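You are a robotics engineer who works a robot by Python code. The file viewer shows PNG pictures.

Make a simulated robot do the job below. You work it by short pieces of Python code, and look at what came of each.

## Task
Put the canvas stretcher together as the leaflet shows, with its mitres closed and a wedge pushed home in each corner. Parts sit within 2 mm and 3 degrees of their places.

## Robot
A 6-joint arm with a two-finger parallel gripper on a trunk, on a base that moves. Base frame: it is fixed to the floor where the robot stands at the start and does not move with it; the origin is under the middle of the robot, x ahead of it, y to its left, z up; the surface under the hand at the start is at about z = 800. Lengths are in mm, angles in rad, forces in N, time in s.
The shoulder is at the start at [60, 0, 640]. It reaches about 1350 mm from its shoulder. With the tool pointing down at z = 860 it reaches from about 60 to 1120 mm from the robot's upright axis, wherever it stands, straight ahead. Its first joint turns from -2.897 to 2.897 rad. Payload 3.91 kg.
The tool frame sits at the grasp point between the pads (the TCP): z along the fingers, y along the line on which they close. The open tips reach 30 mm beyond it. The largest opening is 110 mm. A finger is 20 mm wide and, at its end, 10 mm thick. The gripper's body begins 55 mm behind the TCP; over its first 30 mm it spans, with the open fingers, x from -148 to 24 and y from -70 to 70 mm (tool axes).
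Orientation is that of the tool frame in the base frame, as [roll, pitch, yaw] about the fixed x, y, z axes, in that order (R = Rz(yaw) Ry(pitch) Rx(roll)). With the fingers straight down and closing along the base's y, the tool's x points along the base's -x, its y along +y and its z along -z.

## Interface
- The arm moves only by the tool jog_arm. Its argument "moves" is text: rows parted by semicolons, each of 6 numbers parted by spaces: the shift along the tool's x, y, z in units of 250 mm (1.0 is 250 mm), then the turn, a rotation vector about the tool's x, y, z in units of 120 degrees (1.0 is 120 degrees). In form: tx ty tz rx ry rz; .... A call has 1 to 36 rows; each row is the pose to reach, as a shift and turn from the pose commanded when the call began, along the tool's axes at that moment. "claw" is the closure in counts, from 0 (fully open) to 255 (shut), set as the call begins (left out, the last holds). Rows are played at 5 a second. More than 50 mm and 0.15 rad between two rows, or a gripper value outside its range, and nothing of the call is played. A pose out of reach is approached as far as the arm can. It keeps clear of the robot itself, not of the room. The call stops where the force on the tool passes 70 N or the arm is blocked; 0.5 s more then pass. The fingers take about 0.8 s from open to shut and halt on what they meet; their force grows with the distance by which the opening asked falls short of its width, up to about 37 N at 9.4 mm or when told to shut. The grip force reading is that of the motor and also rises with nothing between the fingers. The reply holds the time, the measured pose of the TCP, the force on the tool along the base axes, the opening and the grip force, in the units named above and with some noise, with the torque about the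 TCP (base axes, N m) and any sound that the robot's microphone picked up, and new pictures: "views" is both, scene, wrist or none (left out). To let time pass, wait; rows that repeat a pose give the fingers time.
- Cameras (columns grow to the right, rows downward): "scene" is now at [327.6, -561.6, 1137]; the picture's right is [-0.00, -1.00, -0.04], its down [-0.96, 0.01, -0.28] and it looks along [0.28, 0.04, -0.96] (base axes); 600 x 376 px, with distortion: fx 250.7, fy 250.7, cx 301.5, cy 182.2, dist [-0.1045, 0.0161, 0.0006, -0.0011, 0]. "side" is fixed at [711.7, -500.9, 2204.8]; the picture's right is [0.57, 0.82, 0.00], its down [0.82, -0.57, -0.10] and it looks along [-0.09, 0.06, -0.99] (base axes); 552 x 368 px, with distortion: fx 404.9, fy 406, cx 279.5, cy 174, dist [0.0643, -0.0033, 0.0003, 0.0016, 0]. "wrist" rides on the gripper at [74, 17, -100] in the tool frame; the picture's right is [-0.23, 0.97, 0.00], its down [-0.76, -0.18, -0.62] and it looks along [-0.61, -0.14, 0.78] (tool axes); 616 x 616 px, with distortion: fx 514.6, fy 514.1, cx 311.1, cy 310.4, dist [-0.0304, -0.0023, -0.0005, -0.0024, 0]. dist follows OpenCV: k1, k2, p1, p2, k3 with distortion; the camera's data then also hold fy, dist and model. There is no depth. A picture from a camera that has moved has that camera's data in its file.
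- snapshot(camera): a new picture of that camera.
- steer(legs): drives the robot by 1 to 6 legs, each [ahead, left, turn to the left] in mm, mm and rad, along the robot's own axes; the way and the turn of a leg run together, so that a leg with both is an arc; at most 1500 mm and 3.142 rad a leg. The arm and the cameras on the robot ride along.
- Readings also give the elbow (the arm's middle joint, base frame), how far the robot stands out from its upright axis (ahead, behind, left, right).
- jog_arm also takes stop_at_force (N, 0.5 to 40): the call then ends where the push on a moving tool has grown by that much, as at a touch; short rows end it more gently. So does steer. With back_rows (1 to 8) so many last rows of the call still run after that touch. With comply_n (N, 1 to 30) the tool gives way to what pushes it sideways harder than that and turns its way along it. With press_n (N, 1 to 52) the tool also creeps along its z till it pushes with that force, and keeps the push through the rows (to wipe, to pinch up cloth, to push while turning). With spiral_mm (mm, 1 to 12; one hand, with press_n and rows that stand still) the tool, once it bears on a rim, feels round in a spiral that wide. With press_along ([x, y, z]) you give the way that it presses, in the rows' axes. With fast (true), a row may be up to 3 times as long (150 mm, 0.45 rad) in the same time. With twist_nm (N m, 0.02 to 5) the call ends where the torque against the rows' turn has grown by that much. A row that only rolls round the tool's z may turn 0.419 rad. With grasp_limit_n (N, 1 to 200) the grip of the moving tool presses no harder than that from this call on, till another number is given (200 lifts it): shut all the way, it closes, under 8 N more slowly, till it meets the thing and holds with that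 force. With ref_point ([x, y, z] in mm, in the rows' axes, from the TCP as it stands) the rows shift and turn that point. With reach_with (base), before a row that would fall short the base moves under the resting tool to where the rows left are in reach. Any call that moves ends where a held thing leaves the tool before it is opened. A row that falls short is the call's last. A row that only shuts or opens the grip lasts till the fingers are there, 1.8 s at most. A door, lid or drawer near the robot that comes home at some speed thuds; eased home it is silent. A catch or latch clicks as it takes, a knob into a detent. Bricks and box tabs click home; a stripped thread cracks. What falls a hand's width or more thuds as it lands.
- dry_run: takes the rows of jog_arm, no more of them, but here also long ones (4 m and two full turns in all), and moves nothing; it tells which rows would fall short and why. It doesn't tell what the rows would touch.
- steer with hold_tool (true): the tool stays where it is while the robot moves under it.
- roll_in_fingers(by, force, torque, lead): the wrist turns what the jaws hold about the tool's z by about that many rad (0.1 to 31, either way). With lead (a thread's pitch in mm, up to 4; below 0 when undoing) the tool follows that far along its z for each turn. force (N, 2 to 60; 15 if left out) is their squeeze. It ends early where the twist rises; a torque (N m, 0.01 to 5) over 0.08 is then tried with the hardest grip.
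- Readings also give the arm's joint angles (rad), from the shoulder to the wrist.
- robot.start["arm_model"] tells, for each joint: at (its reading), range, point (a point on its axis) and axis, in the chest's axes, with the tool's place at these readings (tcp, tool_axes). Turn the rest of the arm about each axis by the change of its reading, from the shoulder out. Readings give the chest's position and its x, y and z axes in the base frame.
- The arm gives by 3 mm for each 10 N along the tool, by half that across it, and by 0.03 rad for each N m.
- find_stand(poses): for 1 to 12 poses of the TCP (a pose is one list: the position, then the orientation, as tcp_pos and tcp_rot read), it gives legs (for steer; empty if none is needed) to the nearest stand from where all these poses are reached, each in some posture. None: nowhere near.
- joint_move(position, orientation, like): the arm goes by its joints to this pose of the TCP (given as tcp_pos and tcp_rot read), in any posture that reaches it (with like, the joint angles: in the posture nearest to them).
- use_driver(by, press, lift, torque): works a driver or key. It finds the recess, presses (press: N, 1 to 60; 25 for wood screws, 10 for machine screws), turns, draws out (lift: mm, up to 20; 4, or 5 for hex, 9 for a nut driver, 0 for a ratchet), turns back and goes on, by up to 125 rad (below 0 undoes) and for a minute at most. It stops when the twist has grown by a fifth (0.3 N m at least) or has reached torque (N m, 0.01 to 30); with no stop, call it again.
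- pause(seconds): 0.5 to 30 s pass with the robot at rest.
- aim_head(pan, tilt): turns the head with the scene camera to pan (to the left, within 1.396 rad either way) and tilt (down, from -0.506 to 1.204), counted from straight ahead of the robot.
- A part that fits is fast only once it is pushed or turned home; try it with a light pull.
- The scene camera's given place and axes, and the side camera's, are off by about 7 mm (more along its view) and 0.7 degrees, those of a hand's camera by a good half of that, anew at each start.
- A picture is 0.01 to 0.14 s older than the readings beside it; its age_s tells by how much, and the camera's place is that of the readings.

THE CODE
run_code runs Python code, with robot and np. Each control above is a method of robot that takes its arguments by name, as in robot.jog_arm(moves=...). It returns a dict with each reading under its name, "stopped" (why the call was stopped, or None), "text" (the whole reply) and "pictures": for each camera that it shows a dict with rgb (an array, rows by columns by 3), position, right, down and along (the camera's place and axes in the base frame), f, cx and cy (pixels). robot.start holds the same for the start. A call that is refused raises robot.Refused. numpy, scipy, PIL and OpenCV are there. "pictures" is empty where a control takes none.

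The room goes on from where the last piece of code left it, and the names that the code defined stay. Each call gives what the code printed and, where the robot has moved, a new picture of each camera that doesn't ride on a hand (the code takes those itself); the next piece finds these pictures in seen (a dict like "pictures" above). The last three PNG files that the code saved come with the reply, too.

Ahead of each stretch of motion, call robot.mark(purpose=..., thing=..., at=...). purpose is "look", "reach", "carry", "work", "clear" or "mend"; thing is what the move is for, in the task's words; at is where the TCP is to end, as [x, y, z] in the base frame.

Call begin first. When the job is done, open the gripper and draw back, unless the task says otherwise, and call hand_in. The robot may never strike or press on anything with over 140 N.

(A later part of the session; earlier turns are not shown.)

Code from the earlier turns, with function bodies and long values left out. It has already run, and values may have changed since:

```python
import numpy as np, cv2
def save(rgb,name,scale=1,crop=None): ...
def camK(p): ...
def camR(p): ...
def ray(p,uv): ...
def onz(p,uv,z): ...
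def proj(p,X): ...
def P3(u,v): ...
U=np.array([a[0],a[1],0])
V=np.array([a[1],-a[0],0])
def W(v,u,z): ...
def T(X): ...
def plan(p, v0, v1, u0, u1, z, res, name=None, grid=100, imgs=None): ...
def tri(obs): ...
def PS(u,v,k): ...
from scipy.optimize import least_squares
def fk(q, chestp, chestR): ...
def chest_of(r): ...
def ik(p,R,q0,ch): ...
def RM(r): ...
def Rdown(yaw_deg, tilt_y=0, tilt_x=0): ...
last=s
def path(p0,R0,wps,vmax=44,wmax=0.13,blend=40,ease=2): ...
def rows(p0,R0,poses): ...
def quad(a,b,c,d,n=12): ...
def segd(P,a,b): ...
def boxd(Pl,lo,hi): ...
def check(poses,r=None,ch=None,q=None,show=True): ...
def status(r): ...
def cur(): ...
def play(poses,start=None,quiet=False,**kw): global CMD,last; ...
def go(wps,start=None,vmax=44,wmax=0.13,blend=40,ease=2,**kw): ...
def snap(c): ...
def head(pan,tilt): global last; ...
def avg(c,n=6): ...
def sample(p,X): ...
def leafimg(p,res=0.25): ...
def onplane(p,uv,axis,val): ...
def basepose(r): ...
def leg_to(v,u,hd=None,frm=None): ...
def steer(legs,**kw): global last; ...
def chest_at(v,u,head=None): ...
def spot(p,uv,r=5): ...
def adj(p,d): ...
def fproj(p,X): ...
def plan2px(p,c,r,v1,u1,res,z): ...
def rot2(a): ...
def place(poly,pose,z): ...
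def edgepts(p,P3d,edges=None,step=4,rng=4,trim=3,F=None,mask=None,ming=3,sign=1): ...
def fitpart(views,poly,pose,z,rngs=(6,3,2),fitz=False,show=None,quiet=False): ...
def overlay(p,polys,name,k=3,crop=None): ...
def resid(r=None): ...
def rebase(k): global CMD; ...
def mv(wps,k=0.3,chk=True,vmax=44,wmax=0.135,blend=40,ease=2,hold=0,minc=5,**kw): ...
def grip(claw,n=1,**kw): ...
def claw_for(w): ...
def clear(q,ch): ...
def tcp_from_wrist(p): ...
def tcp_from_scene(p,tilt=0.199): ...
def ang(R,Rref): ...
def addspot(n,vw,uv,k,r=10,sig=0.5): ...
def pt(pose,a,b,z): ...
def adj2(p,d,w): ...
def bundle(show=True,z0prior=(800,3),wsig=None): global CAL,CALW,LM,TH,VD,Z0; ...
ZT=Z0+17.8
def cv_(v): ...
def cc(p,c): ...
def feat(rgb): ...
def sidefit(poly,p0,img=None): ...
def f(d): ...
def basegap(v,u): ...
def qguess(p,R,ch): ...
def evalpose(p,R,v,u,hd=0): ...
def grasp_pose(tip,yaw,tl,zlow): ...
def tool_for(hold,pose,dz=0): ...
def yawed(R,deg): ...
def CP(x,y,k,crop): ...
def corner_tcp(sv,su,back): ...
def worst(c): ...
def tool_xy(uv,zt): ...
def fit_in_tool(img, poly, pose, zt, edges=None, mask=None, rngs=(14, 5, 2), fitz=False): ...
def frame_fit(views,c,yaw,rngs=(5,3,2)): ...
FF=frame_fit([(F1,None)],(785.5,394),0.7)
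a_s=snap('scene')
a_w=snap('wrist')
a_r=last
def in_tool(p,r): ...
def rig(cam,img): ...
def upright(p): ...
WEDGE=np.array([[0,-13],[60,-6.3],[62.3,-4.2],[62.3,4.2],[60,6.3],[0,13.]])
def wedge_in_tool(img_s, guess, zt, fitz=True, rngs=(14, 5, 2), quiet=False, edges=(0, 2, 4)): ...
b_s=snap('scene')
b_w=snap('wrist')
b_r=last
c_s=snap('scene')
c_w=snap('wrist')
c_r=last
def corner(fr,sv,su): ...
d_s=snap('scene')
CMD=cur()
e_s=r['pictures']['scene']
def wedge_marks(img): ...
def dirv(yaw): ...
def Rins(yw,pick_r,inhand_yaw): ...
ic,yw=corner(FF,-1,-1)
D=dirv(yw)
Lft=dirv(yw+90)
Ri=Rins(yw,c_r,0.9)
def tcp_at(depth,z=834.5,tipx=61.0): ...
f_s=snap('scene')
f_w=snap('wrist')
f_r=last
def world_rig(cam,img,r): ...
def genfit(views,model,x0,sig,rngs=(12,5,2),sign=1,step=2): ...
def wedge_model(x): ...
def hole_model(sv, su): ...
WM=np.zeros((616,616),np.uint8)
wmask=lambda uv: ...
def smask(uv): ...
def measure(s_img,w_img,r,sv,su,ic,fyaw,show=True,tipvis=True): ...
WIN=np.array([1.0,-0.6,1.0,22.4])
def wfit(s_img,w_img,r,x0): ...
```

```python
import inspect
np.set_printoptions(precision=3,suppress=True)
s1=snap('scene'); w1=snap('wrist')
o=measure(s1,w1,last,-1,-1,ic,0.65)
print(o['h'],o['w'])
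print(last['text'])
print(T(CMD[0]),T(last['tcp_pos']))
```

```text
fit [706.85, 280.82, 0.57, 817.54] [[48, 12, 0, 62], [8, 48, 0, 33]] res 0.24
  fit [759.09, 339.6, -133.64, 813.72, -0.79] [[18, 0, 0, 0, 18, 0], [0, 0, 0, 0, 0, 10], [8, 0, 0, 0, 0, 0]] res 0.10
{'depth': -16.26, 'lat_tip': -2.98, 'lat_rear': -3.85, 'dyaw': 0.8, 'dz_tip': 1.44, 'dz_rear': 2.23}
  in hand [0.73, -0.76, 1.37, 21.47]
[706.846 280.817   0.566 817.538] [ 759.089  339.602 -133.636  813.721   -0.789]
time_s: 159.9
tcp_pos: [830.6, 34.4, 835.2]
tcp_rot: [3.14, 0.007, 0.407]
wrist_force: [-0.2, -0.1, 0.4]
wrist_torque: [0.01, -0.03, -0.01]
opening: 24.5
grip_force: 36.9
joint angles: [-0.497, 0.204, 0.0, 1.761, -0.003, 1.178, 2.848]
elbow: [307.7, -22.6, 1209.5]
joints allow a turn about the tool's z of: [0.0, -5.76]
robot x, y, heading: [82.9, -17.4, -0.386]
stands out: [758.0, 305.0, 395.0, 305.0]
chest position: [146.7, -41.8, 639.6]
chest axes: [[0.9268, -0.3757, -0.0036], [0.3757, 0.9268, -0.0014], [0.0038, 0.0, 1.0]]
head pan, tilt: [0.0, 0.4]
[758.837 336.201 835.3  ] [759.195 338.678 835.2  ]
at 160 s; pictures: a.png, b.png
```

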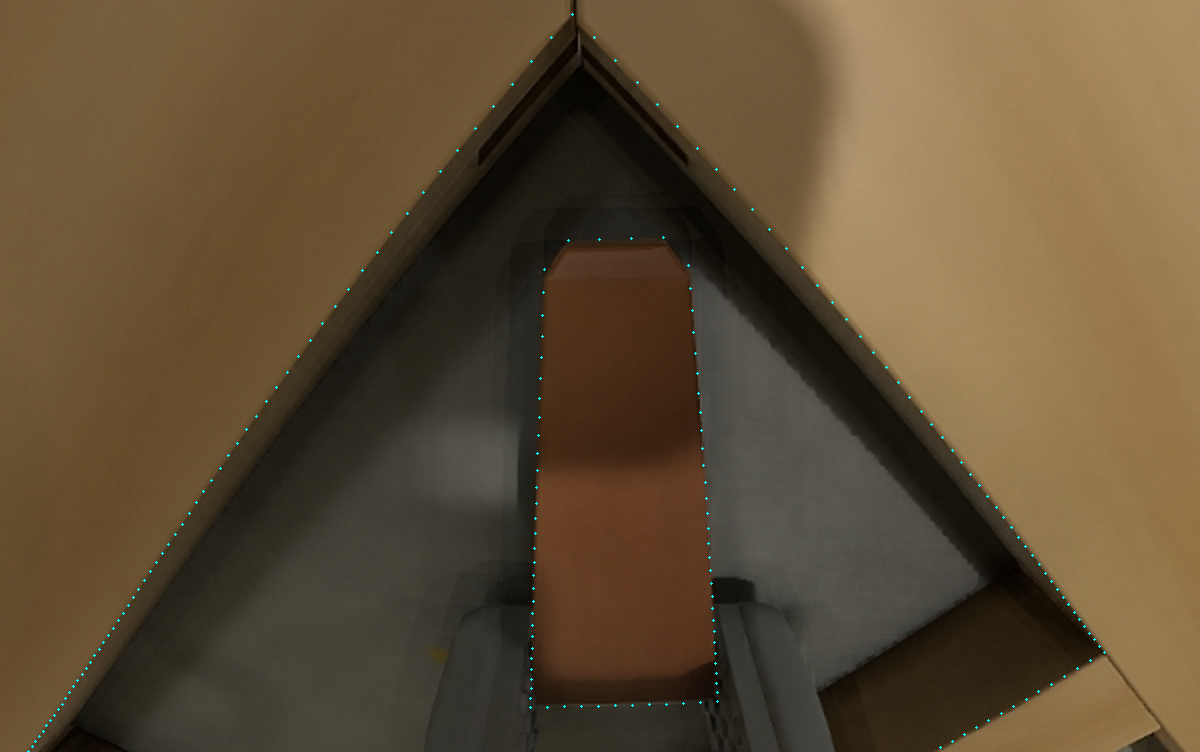

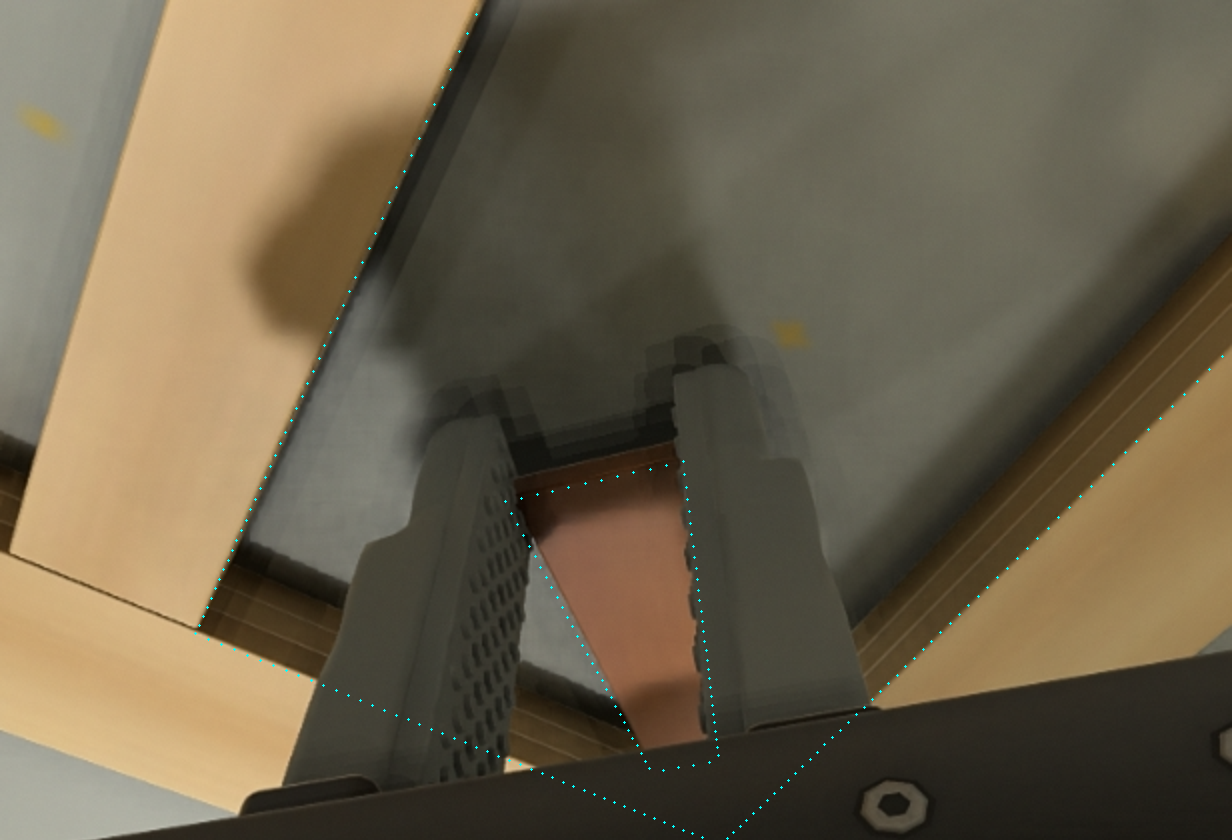

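```python
robot.mark(purpose='carry',thing='wedge 1',at=list(np.round(tcp_at(22),1)))
p=CMD[0]+D*6.5+Lft*3.7+np.array([0,0,-1.2]); Rn=yawed(CMD[1],-0.8)
r=mv([(p,Rn)],k=0,chk=False,vmax=3,ease=1)
s1=snap('scene'); w1=snap('wrist')
o=measure(s1,w1,last,-1,-1,ic,0.65)
print(T(CMD[0]),T(last['tcp_pos']))
```

```text
t 160.9 stop: None | tcp [757.418 333.129 833.5  ] F [-0.075 -0.353  0.4  ] tq [0.01, -0.02, 0.01] open 24.5 grip 36.8 q [-0.49, 0.195, 0.0, 1.775, -0.002, 1.169, 2.857]
   > joints allow a turn about the tool's z of: [0.0, -5.76]
   off by [ 0.479  4.163 -0.6  ] [2.986 1.494 2.166]
  fit [707.38, 282.04, 0.73, 817.49] [[44, 8, 0, 52], [11, 46, 0, 33]] res 0.20
  fit [757.33, 334.14, -134.54, 812.03, -1.09] [[18, 0, 0, 0, 18, 0], [0, 0, 0, 0, 0, 10], [8, 0, 0, 0, 0, 0]] res 0.11
{'depth': -9.87, 'lat_tip': -0.89, 'lat_rear': -0.6, 'dyaw': -0.27, 'dz_tip': -0.5, 'dz_rear': 0.59}
  in hand [0.71, -0.77, 1.38, 21.47]
[756.939 328.966 834.1  ] [757.418 333.129 833.5  ]
at 161 s; pictures: scene, side, a.png, b.png
```

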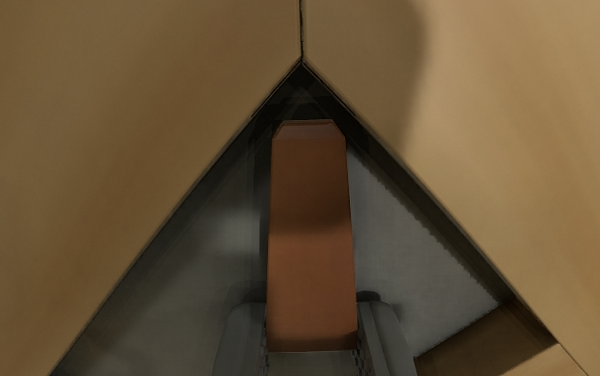

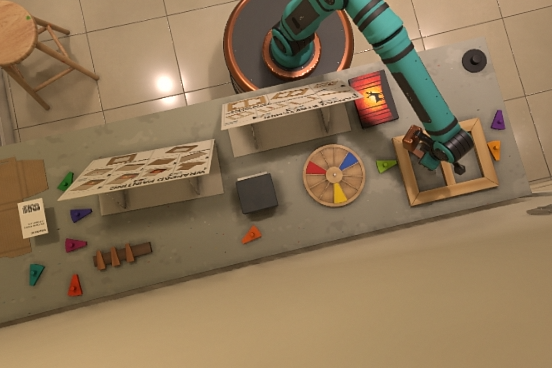

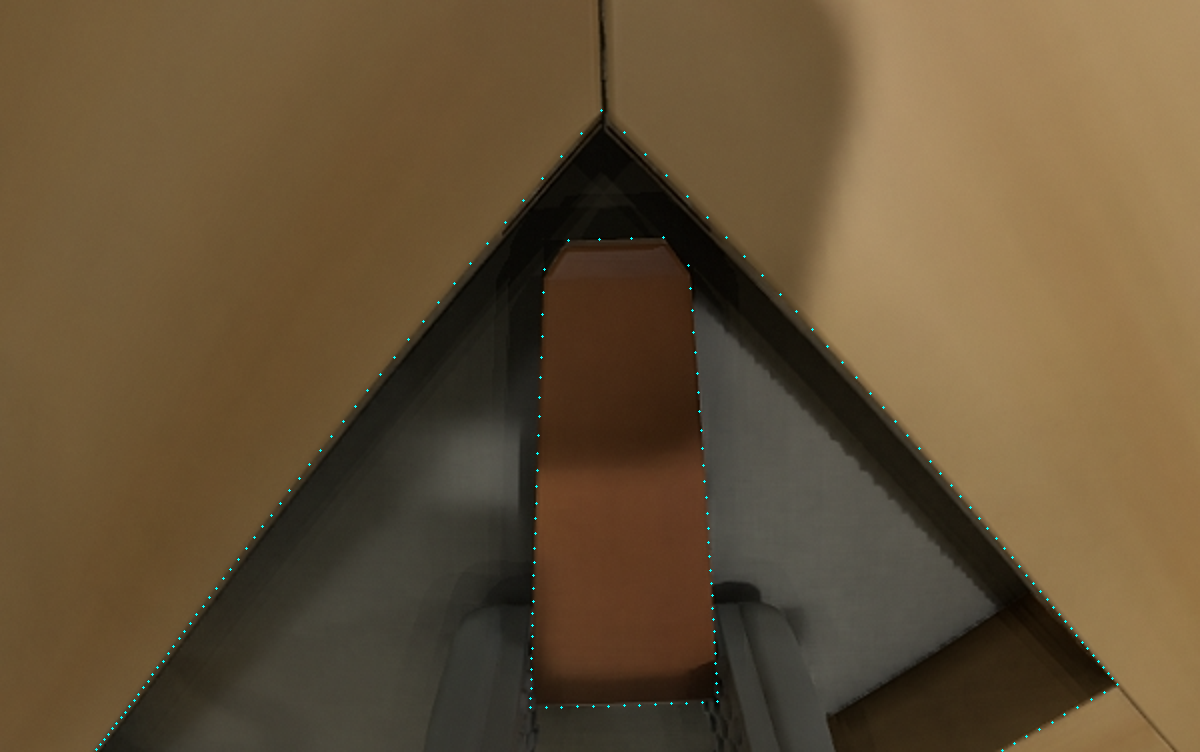

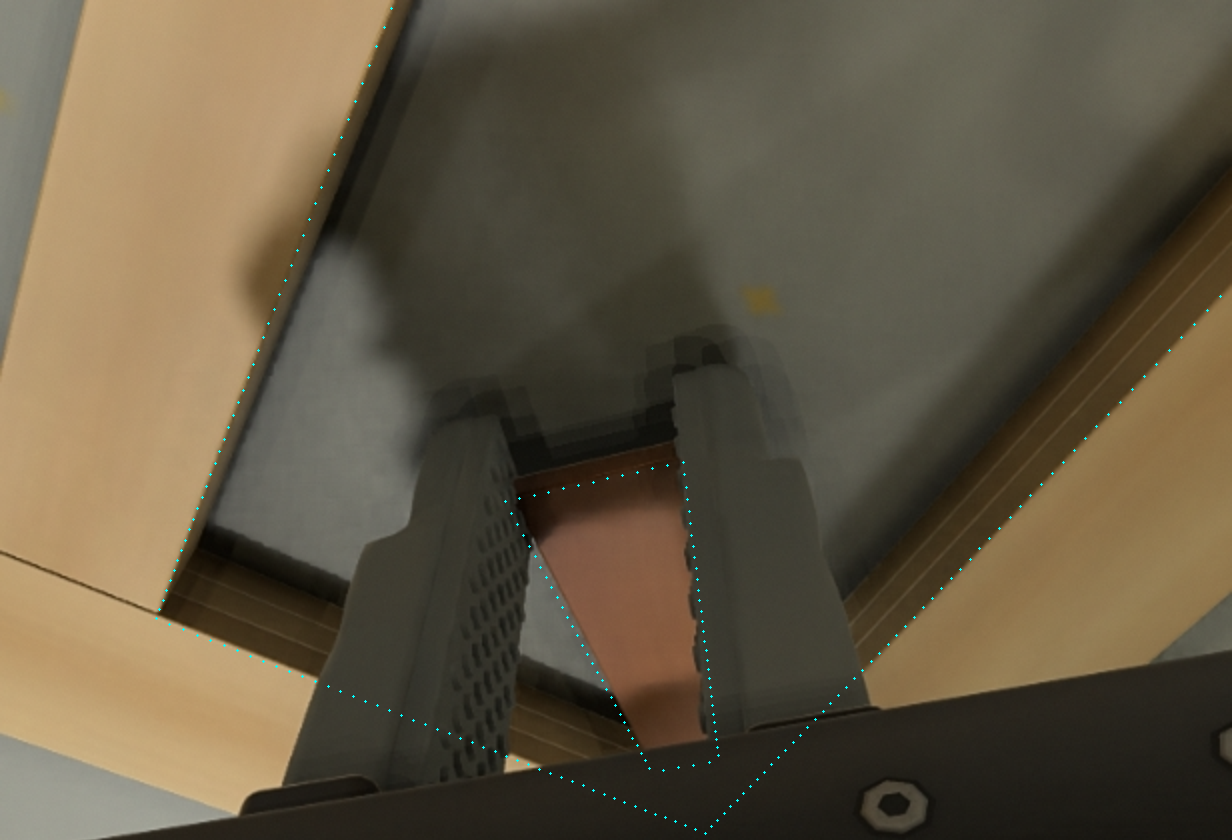

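```python
s0,w0,r0,o0=s1,w1,last,o
p=CMD[0]+D*8.5+Lft*0.9+np.array([0,0,0.6])
r=mv([(p,CMD[1])],k=0,chk=False,vmax=2.5,ease=1)
s1=snap('scene'); w1=snap('wrist')
o=measure(s1,w1,last,-1,-1,ic,0.65)
print(T(CMD[0]),T(last['tcp_pos']))
```

```text
t 162.1 stop: None | tcp [751.718 325.269 834.4  ] F [-0.353  0.075  0.   ] tq [-0.01, -0.0, -0.01] open 24.5 grip 37.3 q [-0.485, 0.182, 0.0, 1.792, -0.002, 1.164, 2.852]
   > joints allow a turn about the tool's z of: [0.0, -5.76]
   off by [ 0.077  3.01  -0.3  ] [ 2.804 -1.463  2.175]
  fit [705.33, 280.74, 0.62, 819.32] [[43, 0, 0, 0], [0, 41, 0, 34]] res 0.35
  fit [751.75, 326.34, -134.52, 812.91, -1.1] [[18, 0, 0, 0, 18, 0], [0, 0, 0, 0, 0, 10], [8, 0, 0, 0, 0, 0]] res 0.10
{'depth': -2.75, 'lat_tip': 1.13, 'lat_rear': 1.28, 'dyaw': -0.14, 'dz_tip': -1.46, 'dz_rear': -0.36}
  in hand [0.78, -0.78, 1.41, 21.49]
[751.641 322.259 834.7  ] [751.718 325.269 834.4  ]
at 162 s; pictures: scene, side, a.png, b.png
```

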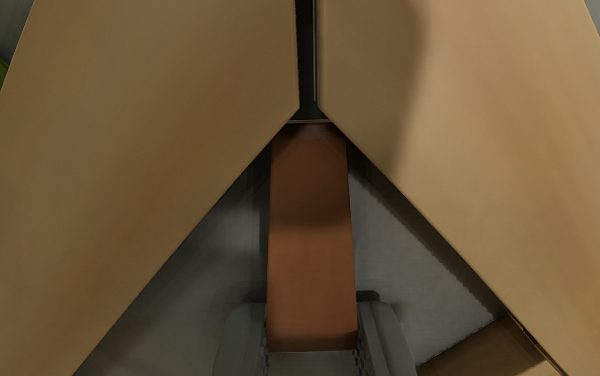

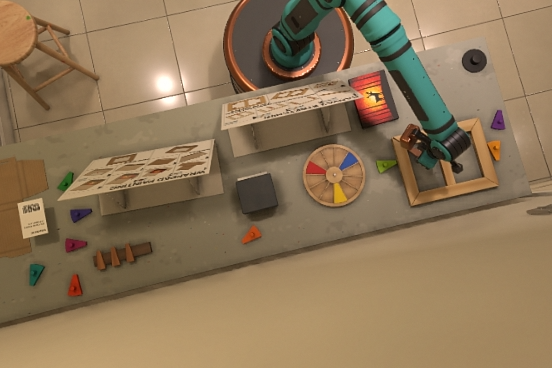

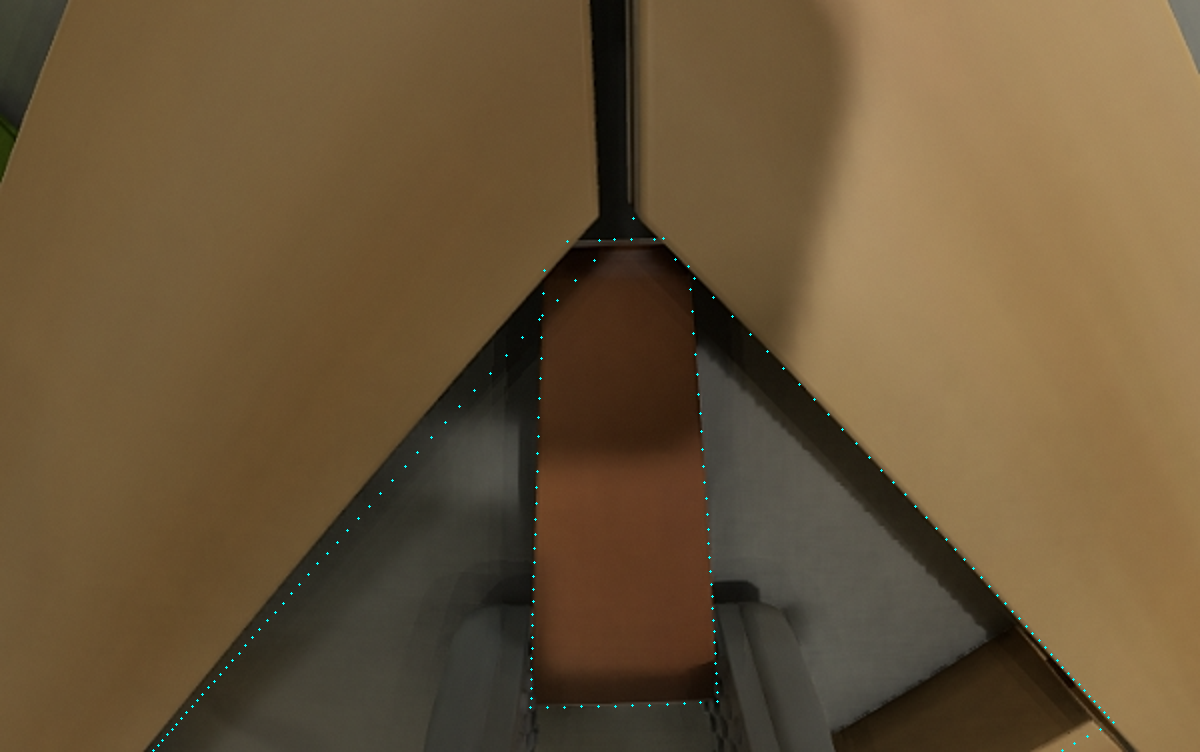

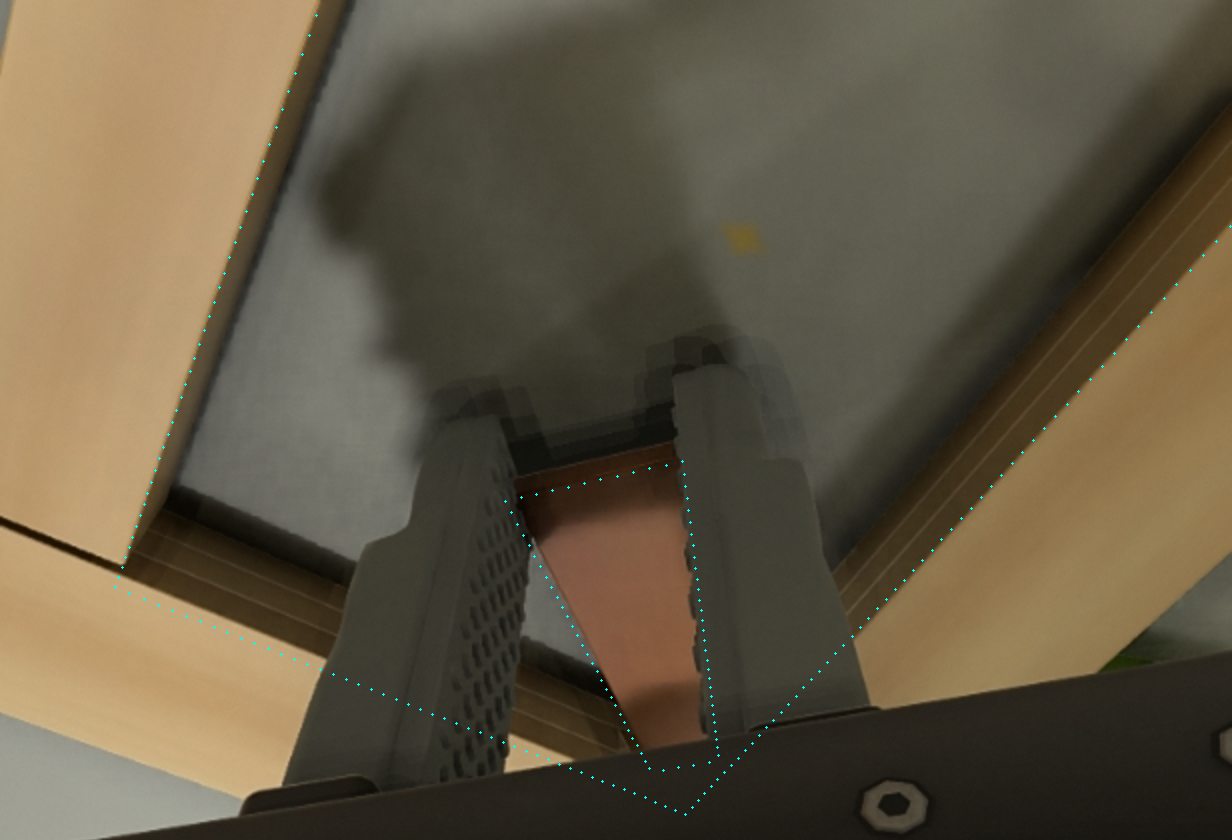

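```python
print(WEDGE)
for c in ('scene','wrist'):
    q=rig(c,s1 if c=='scene' else w1); print(c,{k:(np.round(v,3) if k!='rgb' and not isinstance(v,str) else None) for k,v in q.items() if k not in('rgb',) and not isinstance(v,(dict,))})
from PIL import Image
def zoom(img,crop,scale,name,gamma=0.5):
    a=np.asarray(img['rgb'] if isinstance(img,dict) else img).astype(float)[crop[1]:crop[3],crop[0]:crop[2]]
    a=255*(a/255.)**gamma
    Image.fromarray(a.clip(0,255).astype(np.uint8)).resize((a.shape[1]*scale,a.shape[0]*scale),Image.BICUBIC).save(name)
zoom(s1,(240,50,380,190),7,'a.png'); zoom(s0,(240,40,380,180),7,'b.png')
```

```text
[[  0.  -13. ]
 [ 60.   -6.3]
 [ 62.3  -4.2]
 [ 62.3   4.2]
 [ 60.    6.3]
 [  0.   13. ]]
scene {'position': array([-68.439,   2.021, -20.862]), 'right': array([ 0.005, -1.   , -0.006]), 'down': array([ 0.92 ,  0.007, -0.391]), 'along': array([ 0.391, -0.004,  0.92 ]), 'f': np.float64(250.7), 'cx': np.float64(301.5), 'cy': np.float64(182.2), 'fy': np.float64(250.7), 'dist': array([-0.104,  0.016,  0.001, -0.001,  0.   ]), 'model': None, 'age_s': np.float64(0.016)}
wrist {'position': array([  72.848,   20.239, -104.44 ]), 'right': array([-0.227,  0.974, -0.001]), 'down': array([-0.762, -0.178, -0.623]), 'along': array([-0.607, -0.14 ,  0.782]), 'f': np.float64(514.6), 'cx': np.float64(311.1), 'cy': np.float64(310.4), 'fy': np.float64(514.1), 'dist': array([-0.03 , -0.002, -0.   , -0.002,  0.   ]), 'model': None, 'age_s': np.float64(0.029)}
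at 162 s; pictures: a.png, b.png
```

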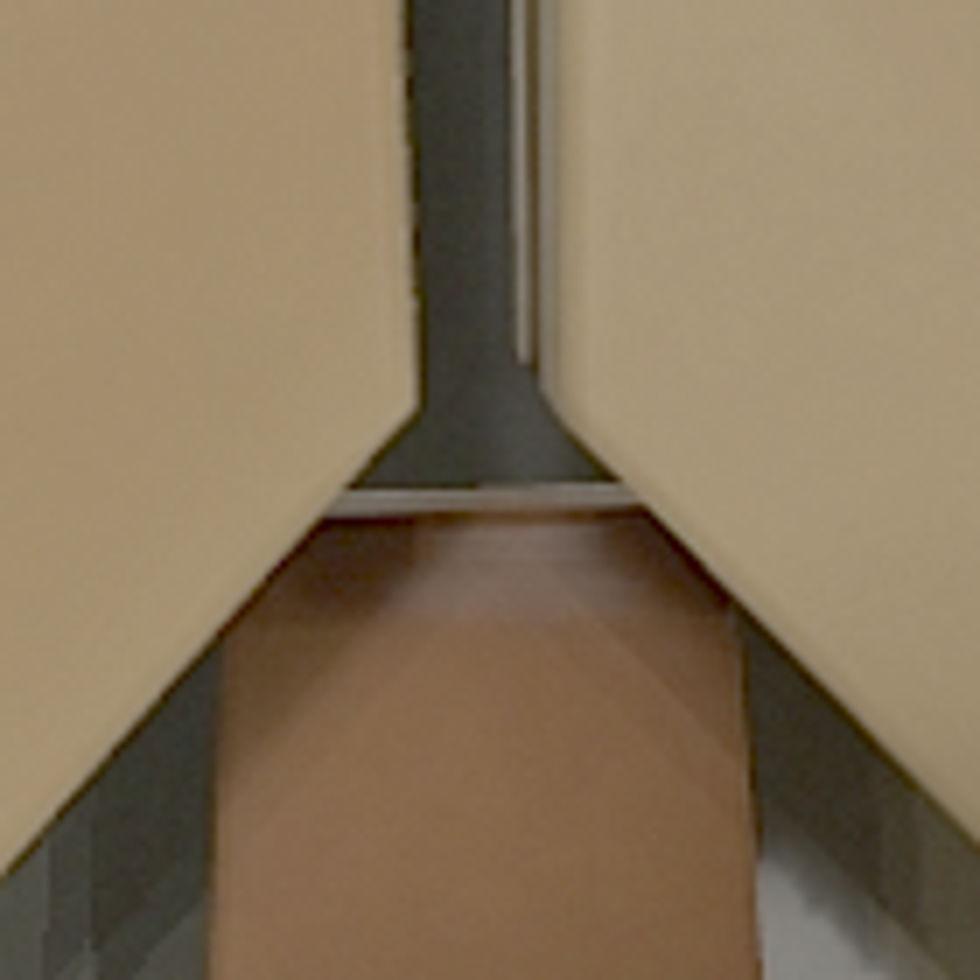

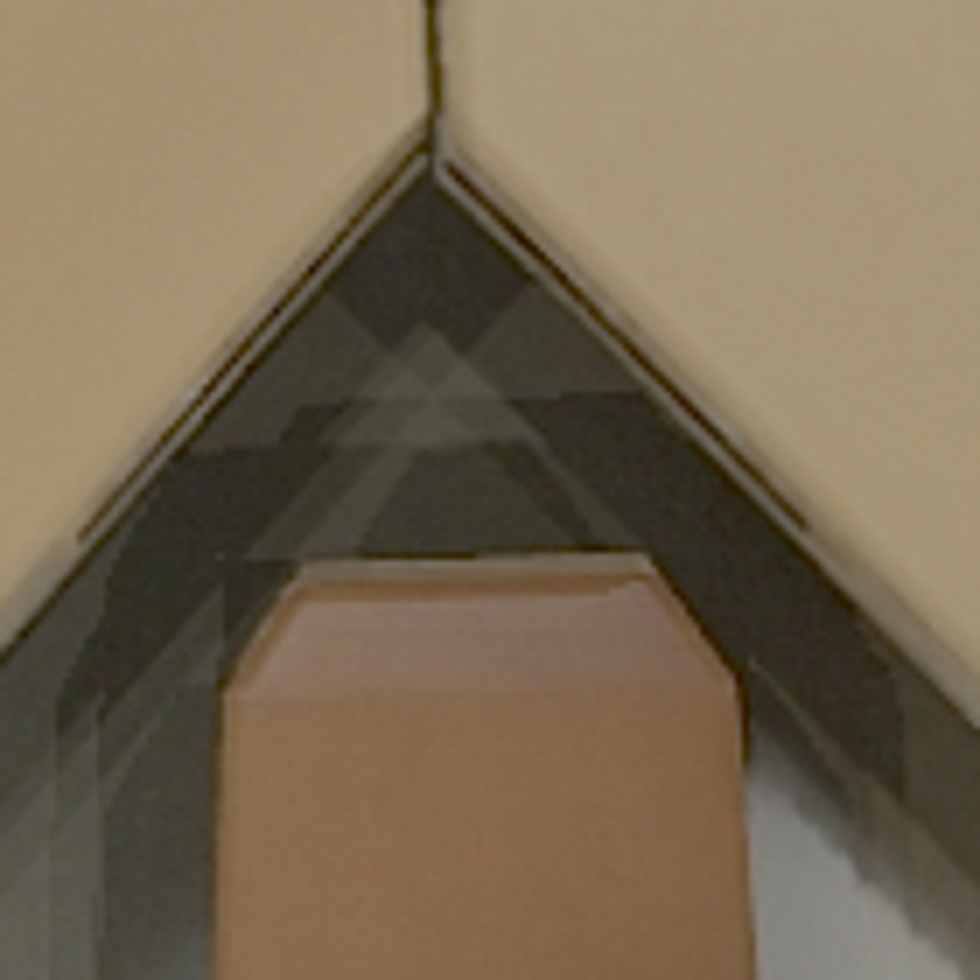

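```python
for k,v in list(globals().items()):
    if isinstance(v,dict) and 'rgb' in v and hasattr(v['rgb'],'shape'):
        print(k,v['rgb'].shape[:2],np.round(T(v['position']),1),end=' | ')
print()
for k,v in list(globals().items()):
    if isinstance(v,dict) and 'tcp_pos' in v: print(k,v.get('time_s'),np.round(T(v['tcp_pos']),1),v['opening'],end=' | ')
```

```text
side0 (368, 552) [ 846.4 -202.7 2204.8] | scene0 (376, 600) [ 511.8 -400.9 1137. ] | wrist0 (616, 616) [ 311.9 -466.2 1193.2] | pl (376, 600) [ 360.9 -127.  1104.3] | pl1 (376, 600) [ 360.9 -127.  1104.3] | pl2 (376, 600) [ 340.3  -89.2 1106.9] | sd (368, 552) [ 846.4 -202.7 2204.8] | side1 (368, 552) [ 846.4 -202.7 2204.8] | sc_leg (376, 600) [ 293.3    9.2 1052.2] | A_s (376, 600) [ 663.   380.  1059.2] | A_w (616, 616) [ 645.8  216.7 1130.1] | B_s (376, 600) [818.2 407.5 952.9] | B_w (616, 616) [ 803.6  243.7 1023.9] | d (368, 552) [ 846.5 -199.5 2202.6] | wtool (616, 616) [  62.5   43.1 -100. ] | pl2c (376, 600) [ 347.6  -82.6 1101.9] | sidec (368, 552) [ 846.5 -199.5 2202.6] | As (376, 600) [ 661.6  380.2 1050.3] | Aw (616, 616) [ 641.1  219.3 1135.7] | Bs (376, 600) [816.6 407.6 944.1] | Bw (616, 616) [ 798.3  245.9 1029.4] | C_s (376, 600) [817.  415.6 863.2] | C_w (616, 616) [806.2 251.2 934.3] | sc (376, 600) [698.9 360.4 919. ] | D_w (616, 616) [805.5 249.9 933.6] | E_s (376, 600) [899.4 305.5 863.7] | E_w (616, 616) [915.3 468.9 934.4] | Ew (616, 616) [918.2 466.9 937.8] | Es (376, 600) [899.1 305.2 852.6] | F_s (376, 600) [828.7 304.6 863.1] | F_w (616, 616) [844.3 468.5 933.5] | Fs (376, 600) [831.1 304.2 852.4] | G_s (376, 600) [893.  306.2 862.8] | G_w (616, 616) [909.  469.  934.9] | G_d (368, 552) [ 846.4 -202.7 2204.8] | H_s (376, 600) [698.9 360.4 919. ] | H_w (616, 616) [723.  523.6 989.6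] | H_d (368, 552) [ 846.4 -202.7 2204.8] | I_s (376, 600) [696.8 360.  860.8] | I_w (616, 616) [719.1 522.9 932. ] | J_s (376, 600) [900.1 263.4 911.2] | J_w (616, 616) [703.6 278.6 976.1] | Js (376, 600) [903.1 265.  902.9] | K_s (376, 600) [900.3 264.7 868.6] | Ks (376, 600) [903.4 266.3 860.3] | M_s (376, 600) [918.8 265.  868.1] | Ms (376, 600) [921.8 266.6 859.8] | d1 (368, 552) [ 846.4 -202.7 2204.8] | N_s (376, 600) [942.4 264.7 867.8] | Ns (376, 600) [945.4 266.3 859.5] | N2_s (376, 600) [942.7 264.8 867.1] | N2 (376, 600) [945.7 266.5 858.8] | N3_s (376, 600) [940.8 264.7 867.4] | N3 (376, 600) [943.9 266.4 859.1] | N4_s (376, 600) [939.  267.5 867.6] | N5_s (376, 600) [942.6 267.5 867.3] | N6_s (376, 600) [940.4 268.5 867.6] | N7_s (376, 600) [943.2 267.2 867.2] | N7 (376, 600) [946.3 268.8 859. ] | q (616, 616) [  60.2   45.7 -104.4] | O_s (376, 600) [ 817.6 -550.4 1002.7] | O_w (616, 616) [ 832.4 -356.   987.2] | Os (376, 600) [ 819.3 -555.7  995.7] | Ow (616, 616) [ 833.9 -353.7  992.8] | P_s (376, 600) [ 820.7 -550.9  908. ] | P_w (616, 616) [ 834.3 -354.4  892.8] | Ps (376, 600) [ 822.5 -556.1  901. ] | Q_s (376, 600) [880.5 529.6 954. ] | Q_w (616, 616) [685.1 544.8 939. ] | Qs (376, 600) [885.8 531.2 947. ] | Qw (616, 616) [682.4 549.5 944.6] | R_s (376, 600) [922.7 530.6 908.1] | Rs_ (376, 600) [928.  532.3 901.1] | Rw_ (616, 616) [725.  548.7 897.8] | R2_s (376, 600) [924.7 529.9 907.4] | S_s (376, 600) [547.  399.8 923.1] | S_w (616, 616) [569.  582.7 990.5] | Ss (376, 600) [548.6 397.8 914.5] | Sw (616, 616) [570.5 582.9 996. ] | T_s (376, 600) [548.6 399.5 863.8] | Ts (376, 600) [550.1 397.6 855.2] | U_s (376, 600) [933.3 398.4 863.1] | Us (376, 600) [935.1 400.  854.5] | Uw (616, 616) [737.  421.  972.7] | U2 (376, 600) [937.7 398.6 862.9] | V_s (376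, 600) [ 475.5 -866.7  935.6] | V_w (616, 616) [ 486.  -682.3 1004.7] | Vs (376, 600) [ 477.3 -868.4  927. ] | Vw (616, 616) [ 487.5 -681.9 1010.2] | FR_d (368, 552) [ 846.5 -199.5 2202.6] | W_s (376, 600) [ 478.2 -865.4  861.9] | Ws (376, 600) [ 479.8 -867.2  853.3] | X_s (376, 600) [755.7 535.7 861.5] | X_w (616, 616) [743.8 352.3 931. ] | Xs (376, 600) [754.  537.5 852.9] | Xw (616, 616) [738.8 354.9 936.5] | Y_s (376, 600) [945.4 399.7 864.2] | Ys (376, 600) [945.8 401.  897.6] | Y_w (616, 616) [761.5 414.4 930.6] | wt (616, 616) [  60.2   45.7 -104.4] | Z_s (376, 600) [875.2 397.1 866. ] | F1_s (376, 600) [ 825.7  315.5 1039.6] | F1 (376, 600) [ 828.1  316.  1031. ] | a_s (376, 600) [ 810.8 -662.5  909.5] | a_w (616, 616) [ 955.1 -678.6  979.5] | st_raw (376, 600) [-65.5 -25.  -29.5] | stn (376, 600) [-65.3 -25.5 -29.5] | As_ (376, 600) [ 812.6 -664.1  900.9] | b_s (376, 600) [ 811.1 -664.9  869. ] | b_w (616, 616) [ 955.9 -680.9  938.2] | c_s (376, 600) [ 811.1 -665.1  868.6] | c_w (616, 616) [ 955.3 -680.   936.9] | d_s (376, 600) [ 773.2 -254.6 1039.2] | d_w (616, 616) [ 844.5 -129.  1108.9] | e_s (376, 600) [ 776.   245.6 1039.5] | f_s (376, 600) [709.5 290.3 865.4] | f_w (616, 616) [823.8 380.2 934.2] | s1 (376, 600) [700.7 277.4 864.1] | w1 (616, 616) [816.7 364.9 934.2] | s0 (376, 600) [706.4 284.2 863.7] | w0 (616, 616) [823.  371.9 933.4] | 
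s 0.0 [ 384.9 -455.3 1094.5] 110.0 | last 162.1 [751.7 325.3 834.4] 24.5 | r 162.1 [751.7 325.3 834.4] 24.5 | A_r 14.2 [ 663.   290.4 1030.3] 66.5 | B_r 17.0 [819.7 318.  923.1] 66.5 | C_r 18.7 [819.2 324.7 833.7] 66.5 | E_r 27.0 [898.2 394.1 834.8] 37.5 | F_r 29.5 [827.4 395.  833.7] 66.3 | G_r 32.7 [891.2 395.1 834. ] 66.2 | H_r 35.7 [701.5 450.7 891. ] 66.4 | I_r 37.6 [700.  449.5 831.8] 37.6 | J_r 43.1 [775.7 262.  875.2] 37.6 | K_r 44.5 [776.  262.6 832.6] 37.6 | M_r 46.4 [793.8 264.5 831.6] 37.6 | N_r 48.8 [818.1 264.2 831.3] 37.6 | O_r 64.7 [ 816.2 -463.   927.4] 63.5 | P_r 67.2 [ 819.  -464.5  834.1] 37.4 | Q_r 73.8 [794.4 527.9 878.7] 37.5 | a_r 147.1 [ 881.1 -660.3  880.4] 35.7 | b_r 148.7 [ 881.7 -663.7  838.3] 35.7 | c_r 149.2 [ 881.7 -664.3  837.9] 24.5 | f_r 159.9 [759.2 338.7 835.2] 24.5 | r0 160.9 [757.4 333.1 833.5] 24.5 | def edgepts(p,P3d,edges=None,step=4,rng=4,trim=3,F=None,mask=None,ming=3,sign=1):
    F=feat(p['rgb']) if F is None else F; out=[]; c=P3d.mean(0); H,Wd=F.shape
    for i in (edges if edges is not None else range(len(P3d))):
        a,b=P3d[i],P3d[(i+1)%len(P3d)]; L=np.linalg.norm(b-a); d=(b-a)/L
        for t in np.arange(trim,L-trim+1e-6,step):
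            X=a+d*t
            if (X-p['position'])@p['along']<15: continue
            Xc=(X-p['position']); 
            if np.arccos(Xc@p['along']/np.linalg.norm(Xc))>1.05: continue
            uv=fproj(p,[X,X+d*0.5,X+(c-X)/np.linalg.norm(c-X)*0.5]); tt=uv[1]-uv[0]; tt/=np.linalg.norm(tt); n=np.array([-tt[1],tt[0]])
            if n@(uv[2]-uv[0])>0: n=-n
            if not(rng+2<uv[0,0]<Wd-rng-3 and rng+2<uv[0,1]<H-rng-3): continue
            if mask is not None and not mask(uv[0]): continue
            ss=np.arange(-rng-1,rng+1.01,0.25)
            pr=np.mean([map_coordinates(F,[uv[0,1]+ss*n[1]+k*tt[1],uv[0,0]+ss*n[0]+k*tt[0]],order=1) for k in (-2,-1,0,1,2)],0)
            g=-sign*(pr[4:]-pr[:-4]); sm=ss[2:-2]; j=np.argmax(g)
            if g[j]<ming or j<2 or j>len(g)-3: continue
            lo=j;hi=j
            while lo>0 and g[lo-1]>0.5*g[j]: lo-=1
            while hi<len(g)-1 and g[hi+1]>0.5*g[j]: hi+=1
            w=g[lo:hi+1]-0.5*g[j]; s0=(w*sm[lo:hi+1]).sum()/w.sum()
            out.append((i,t/L,uv[0]+n*s0,n))
    return out

at 162 s; pictures: none, as the robot has not moved
```

```python
def wedge_edges(img,rows):
    a=img['rgb'].astype(float); F=a[...,0]-0.5*(a[...,1]+a[...,2])
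    out=[]
    for y in rows:
        pr=F[y-3:y+4].mean(0); 
        res=[]
        for lo,hi,sg in ((255,292,1),(330,368,-1)):
            g=sg*np.gradient(pr)[lo:hi]; j=np.argmax(g); s=slice(max(j-2,0),j+3); w=np.clip(g[s],0,None); res.append(lo+(w*np.arange(len(g))[s]).sum()/w.sum())
        out.append(res)
    return np.array(out)
rws=[150,165,180,195,210,245,260,275,290]
for nm in ('b_s','c_s','d_s','e_s','f_s','s0','s1'):
    e=wedge_edges(globals()[nm],rws); print(nm,'w',np.round(e[:,1]-e[:,0],1),'c',np.round(e.mean(1),1))
ims=[np.array(globals()[n]['rgb'])[100:376,230:390] for n in ('b_s','c_s','d_s','s0')]
zoom(np.hstack(ims),(0,0,640,276),3,'a.png',0.6)
```

```text
b_s w [73.8 75.6 77.5 79.1 80.3 83.9 85.4 87.  88.4] c [306.8 306.9 307.  306.9 307.1 307.3 307.5 307.5 307.5]
c_s w [75.7 77.4 79.1 80.5 82.  85.7 86.9 88.3 89.2] c [308.5 308.7 308.9 309.1 309.6 310.  310.3 310.3 310.6]
d_s w [ 74.2  75.7  77.6  79.1  80.6  98.2  97.4  87.6 100.3] c [307.3 307.6 307.9 308.2 308.4 316.1 315.4 309.8 316. ]
e_s w [73.8 75.4 77.4 79.1 80.9 72.1 92.9 84.2 92.9] c [307.1 307.5 307.8 308.2 308.5 315.2 305.6 310.9 307.6]
f_s w [74.6 76.4 77.9 79.6 81.1 84.6 86.1 87.4 89. ] c [308.4 308.6 308.9 309.1 309.4 310.  310.2 310.6 310.7]
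s0 w [74.7 76.5 77.9 79.6 81.  84.6 86.1 87.3 89. ] c [308.3 308.5 308.9 309.  309.4 310.  310.2 310.5 310.7]
s1 w [74.6 76.6 77.8 79.6 81.  84.6 86.1 87.3 89. ] c [308.4 308.6 308.8 309.1 309.4 310.  310.2 310.5 310.8]
at 162 s; pictures: a.png
```

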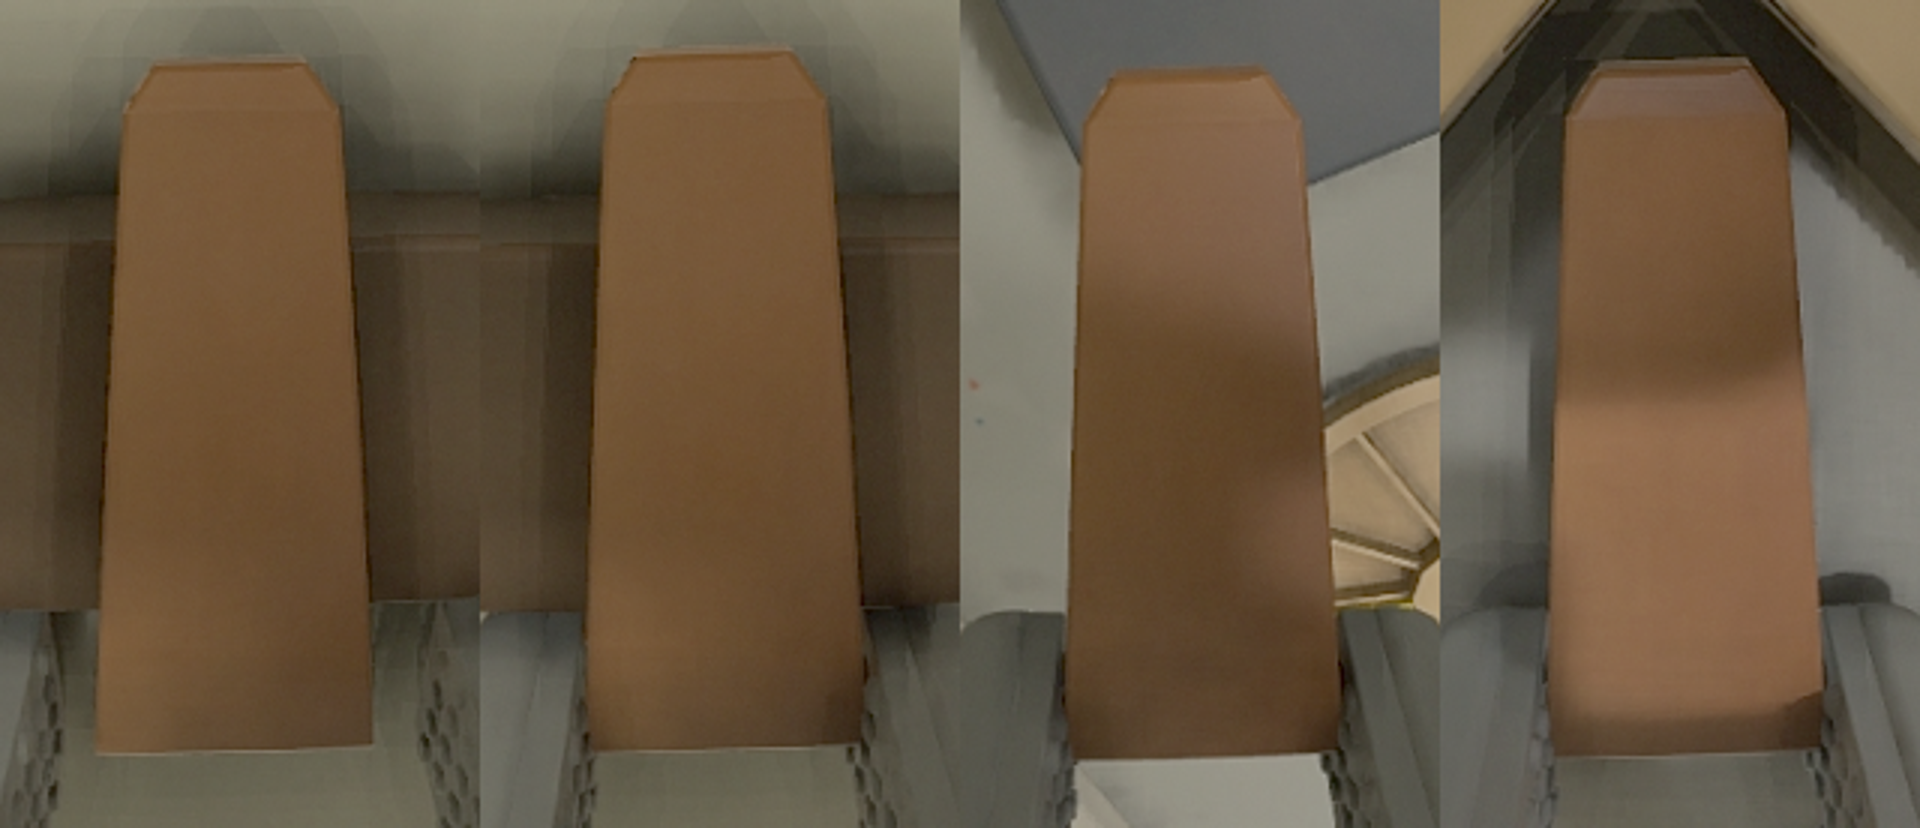

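```python
for nm,si,wi,rr in (('a',a_s,a_w,a_r),('b',b_s,b_w,b_r),('c',c_s,c_w,c_r)):
    x=wfit(si,wi,rr,[882,-663.5,181.4,815.8,0]); R=RM(rr); p=np.array(rr['tcp_pos'])
    tipw=W(x[0],x[1],x[3])+dirv(x[2])*60+np.array([0,0,x[4]])
    print(nm,'rear in tool',R.T@(W(x[0],x[1],x[3])-p),'shoulder in tool',R.T@(tipw-p),'tool pitch',np.degrees(np.arcsin(-R[2,0])),'roll',np.degrees(np.arcsin(R[2,1])))
for nm,si,wi,rr,x0 in (('f',f_s,f_w,f_r,[759.1,339.6,-133.6,813.7,-.8]),('0',s0,w0,r0,[757.3,334.1,-134.5,812,-1]),('1',s1,w1,last,[751.75,326.3,-134.5,812.9,-1])):
    x=wfit(si,wi,rr,x0); R=RM(rr); p=np.array(rr['tcp_pos'])
    tipw=W(x[0],x[1],x[3])+dirv(x[2])*60+np.array([0,0,x[4]])
    print(nm,'rear in tool',R.T@(W(x[0],x[1],x[3])-p),'shoulder in tool',R.T@(tipw-p),'tool pitch',np.degrees(np.arcsin(-R[2,0])),'roll',np.degrees(np.arcsin(R[2,1])))
for nm in ('a_s','b_s','c_s','d_s','e_s','f_s','s0','s1'):
    im=globals()[nm]; print(nm,im['along'],im['down'])
```

```text
fit [881.43, -662.96, 181.72, 817.29, -4.06] [[29, 0, 0, 0, 29, 0], [0, 0, 0, 0, 0, 11], [9, 0, 0, 0, 0, 0]] res 0.15
a rear in tool [-0.094  2.751 63.108] shoulder in tool [-60.112   3.527  66.805] tool pitch -0.343774677078494 roll -0.09125068638312363
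  fit [884.38, -664.15, 181.48, 815.13, -0.56] [[0, 0, 0, 0, 18, 0], [0, 0, 0, 0, 0, 11], [22, 0, 0, 0, 0, 0]] res 0.09
b rear in tool [ 2.806  0.569 23.152] shoulder in tool [-57.186   1.213  24.067] tool pitch 0.343774677078494 roll -0.2631349309276531
  fit [881.75, -663.65, 182.09, 816.19, -0.04] [[18, 0, 0, 0, 18, 0], [0, 0, 0, 0, 0, 9], [1, 0, 0, 0, 0, 0]] res 0.06
c rear in tool [ 0.143 -0.678 21.704] shoulder in tool [-59.842   0.652  21.989] tool pitch 0.22918311805232924 roll 0.1485469200486611
  fit [759.0, 339.52, -133.63, 813.8, -1.08] [[18, 0, 0, 0, 18, 0], [0, 0, 0, 0, 0, 10], [8, 0, 0, 0, 0, 0]] res 0.10
f rear in tool [ 0.609 -0.765 21.393] shoulder in tool [-59.365   0.676  22.893] tool pitch 0.40107045659157636 roll 0.09125009324668555
  fit [757.25, 334.06, -134.55, 812.1, -1.36] [[18, 0, 0, 0, 18, 0], [0, 0, 0, 0, 0, 10], [9, 0, 0, 0, 0, 0]] res 0.13
0 rear in tool [ 0.591 -0.768 21.398] shoulder in tool [-59.387   0.678  22.939] tool pitch 0.17188733853924698 roll -0.0339563966040537
  fit [750.79, 325.54, -134.32, 813.67, -4.62] [[18, 0, 0, 0, 18, 0], [0, 0, 0, 0, 0, 10], [10, 0, 0, 0, 0, 0]] res 0.23
1 rear in tool [-0.46  -0.873 20.731] shoulder in tool [-60.431   0.803  25.418] tool pitch 0.057295779513082325 roll 0.09125228329530609
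a_s [ 0.369 -0.137 -0.919] [ 0.859 -0.328  0.394]
b_s [ 0.361 -0.132 -0.923] [ 0.862 -0.329  0.385]
c_s [ 0.358 -0.139 -0.923] [ 0.864 -0.327  0.384]
d_s [ 0.269  0.283 -0.921] [0.638 0.664 0.39 ]
e_s [ 0.271  0.281 -0.92 ] [0.642 0.66  0.391]
f_s [ 0.352  0.15  -0.924] [0.848 0.366 0.383]
s0 [ 0.359  0.147 -0.922] [0.852 0.351 0.388]
s1 [ 0.36   0.147 -0.921] [0.852 0.351 0.389]
at 162 s; pictures: none, as the robot has not moved
```

```python
robot.mark(purpose='mend',thing='wedge 1',at=list(np.round(tcp_at(2,833.6),1)))
s2,w2,r2=s1,w1,last
p1=CMD[0]+np.array([0,0,-0.9]); p2=p1+D*2.0
r=play([(p1,CMD[1]),(p1,CMD[1]),(p2,CMD[1])],start=CMD)
s1=snap('scene'); w1=snap('wrist')
ims=[np.array(x['rgb'])[50:190,240:380] for x in (s2,s1)]
zoom(np.hstack(ims),(0,0,280,140),6,'a.png',0.5)
print(T(CMD[0]),T(last['tcp_pos']))
```

```text
t 163.2 stop: None | tcp [749.208 323.733 833.2  ] F [ 0.093  0.037 -0.2  ] tq [-0.0, 0.01, -0.01] open 24.5 grip 37.6 q [-0.483, 0.178, 0.0, 1.798, -0.002, 1.162, 2.85]
   > joints allow a turn about the tool's z of: [0.175, -5.76]
[750.243 320.829 833.8  ] [749.208 323.733 833.2  ]
at 163 s; pictures: scene, side, a.png
```

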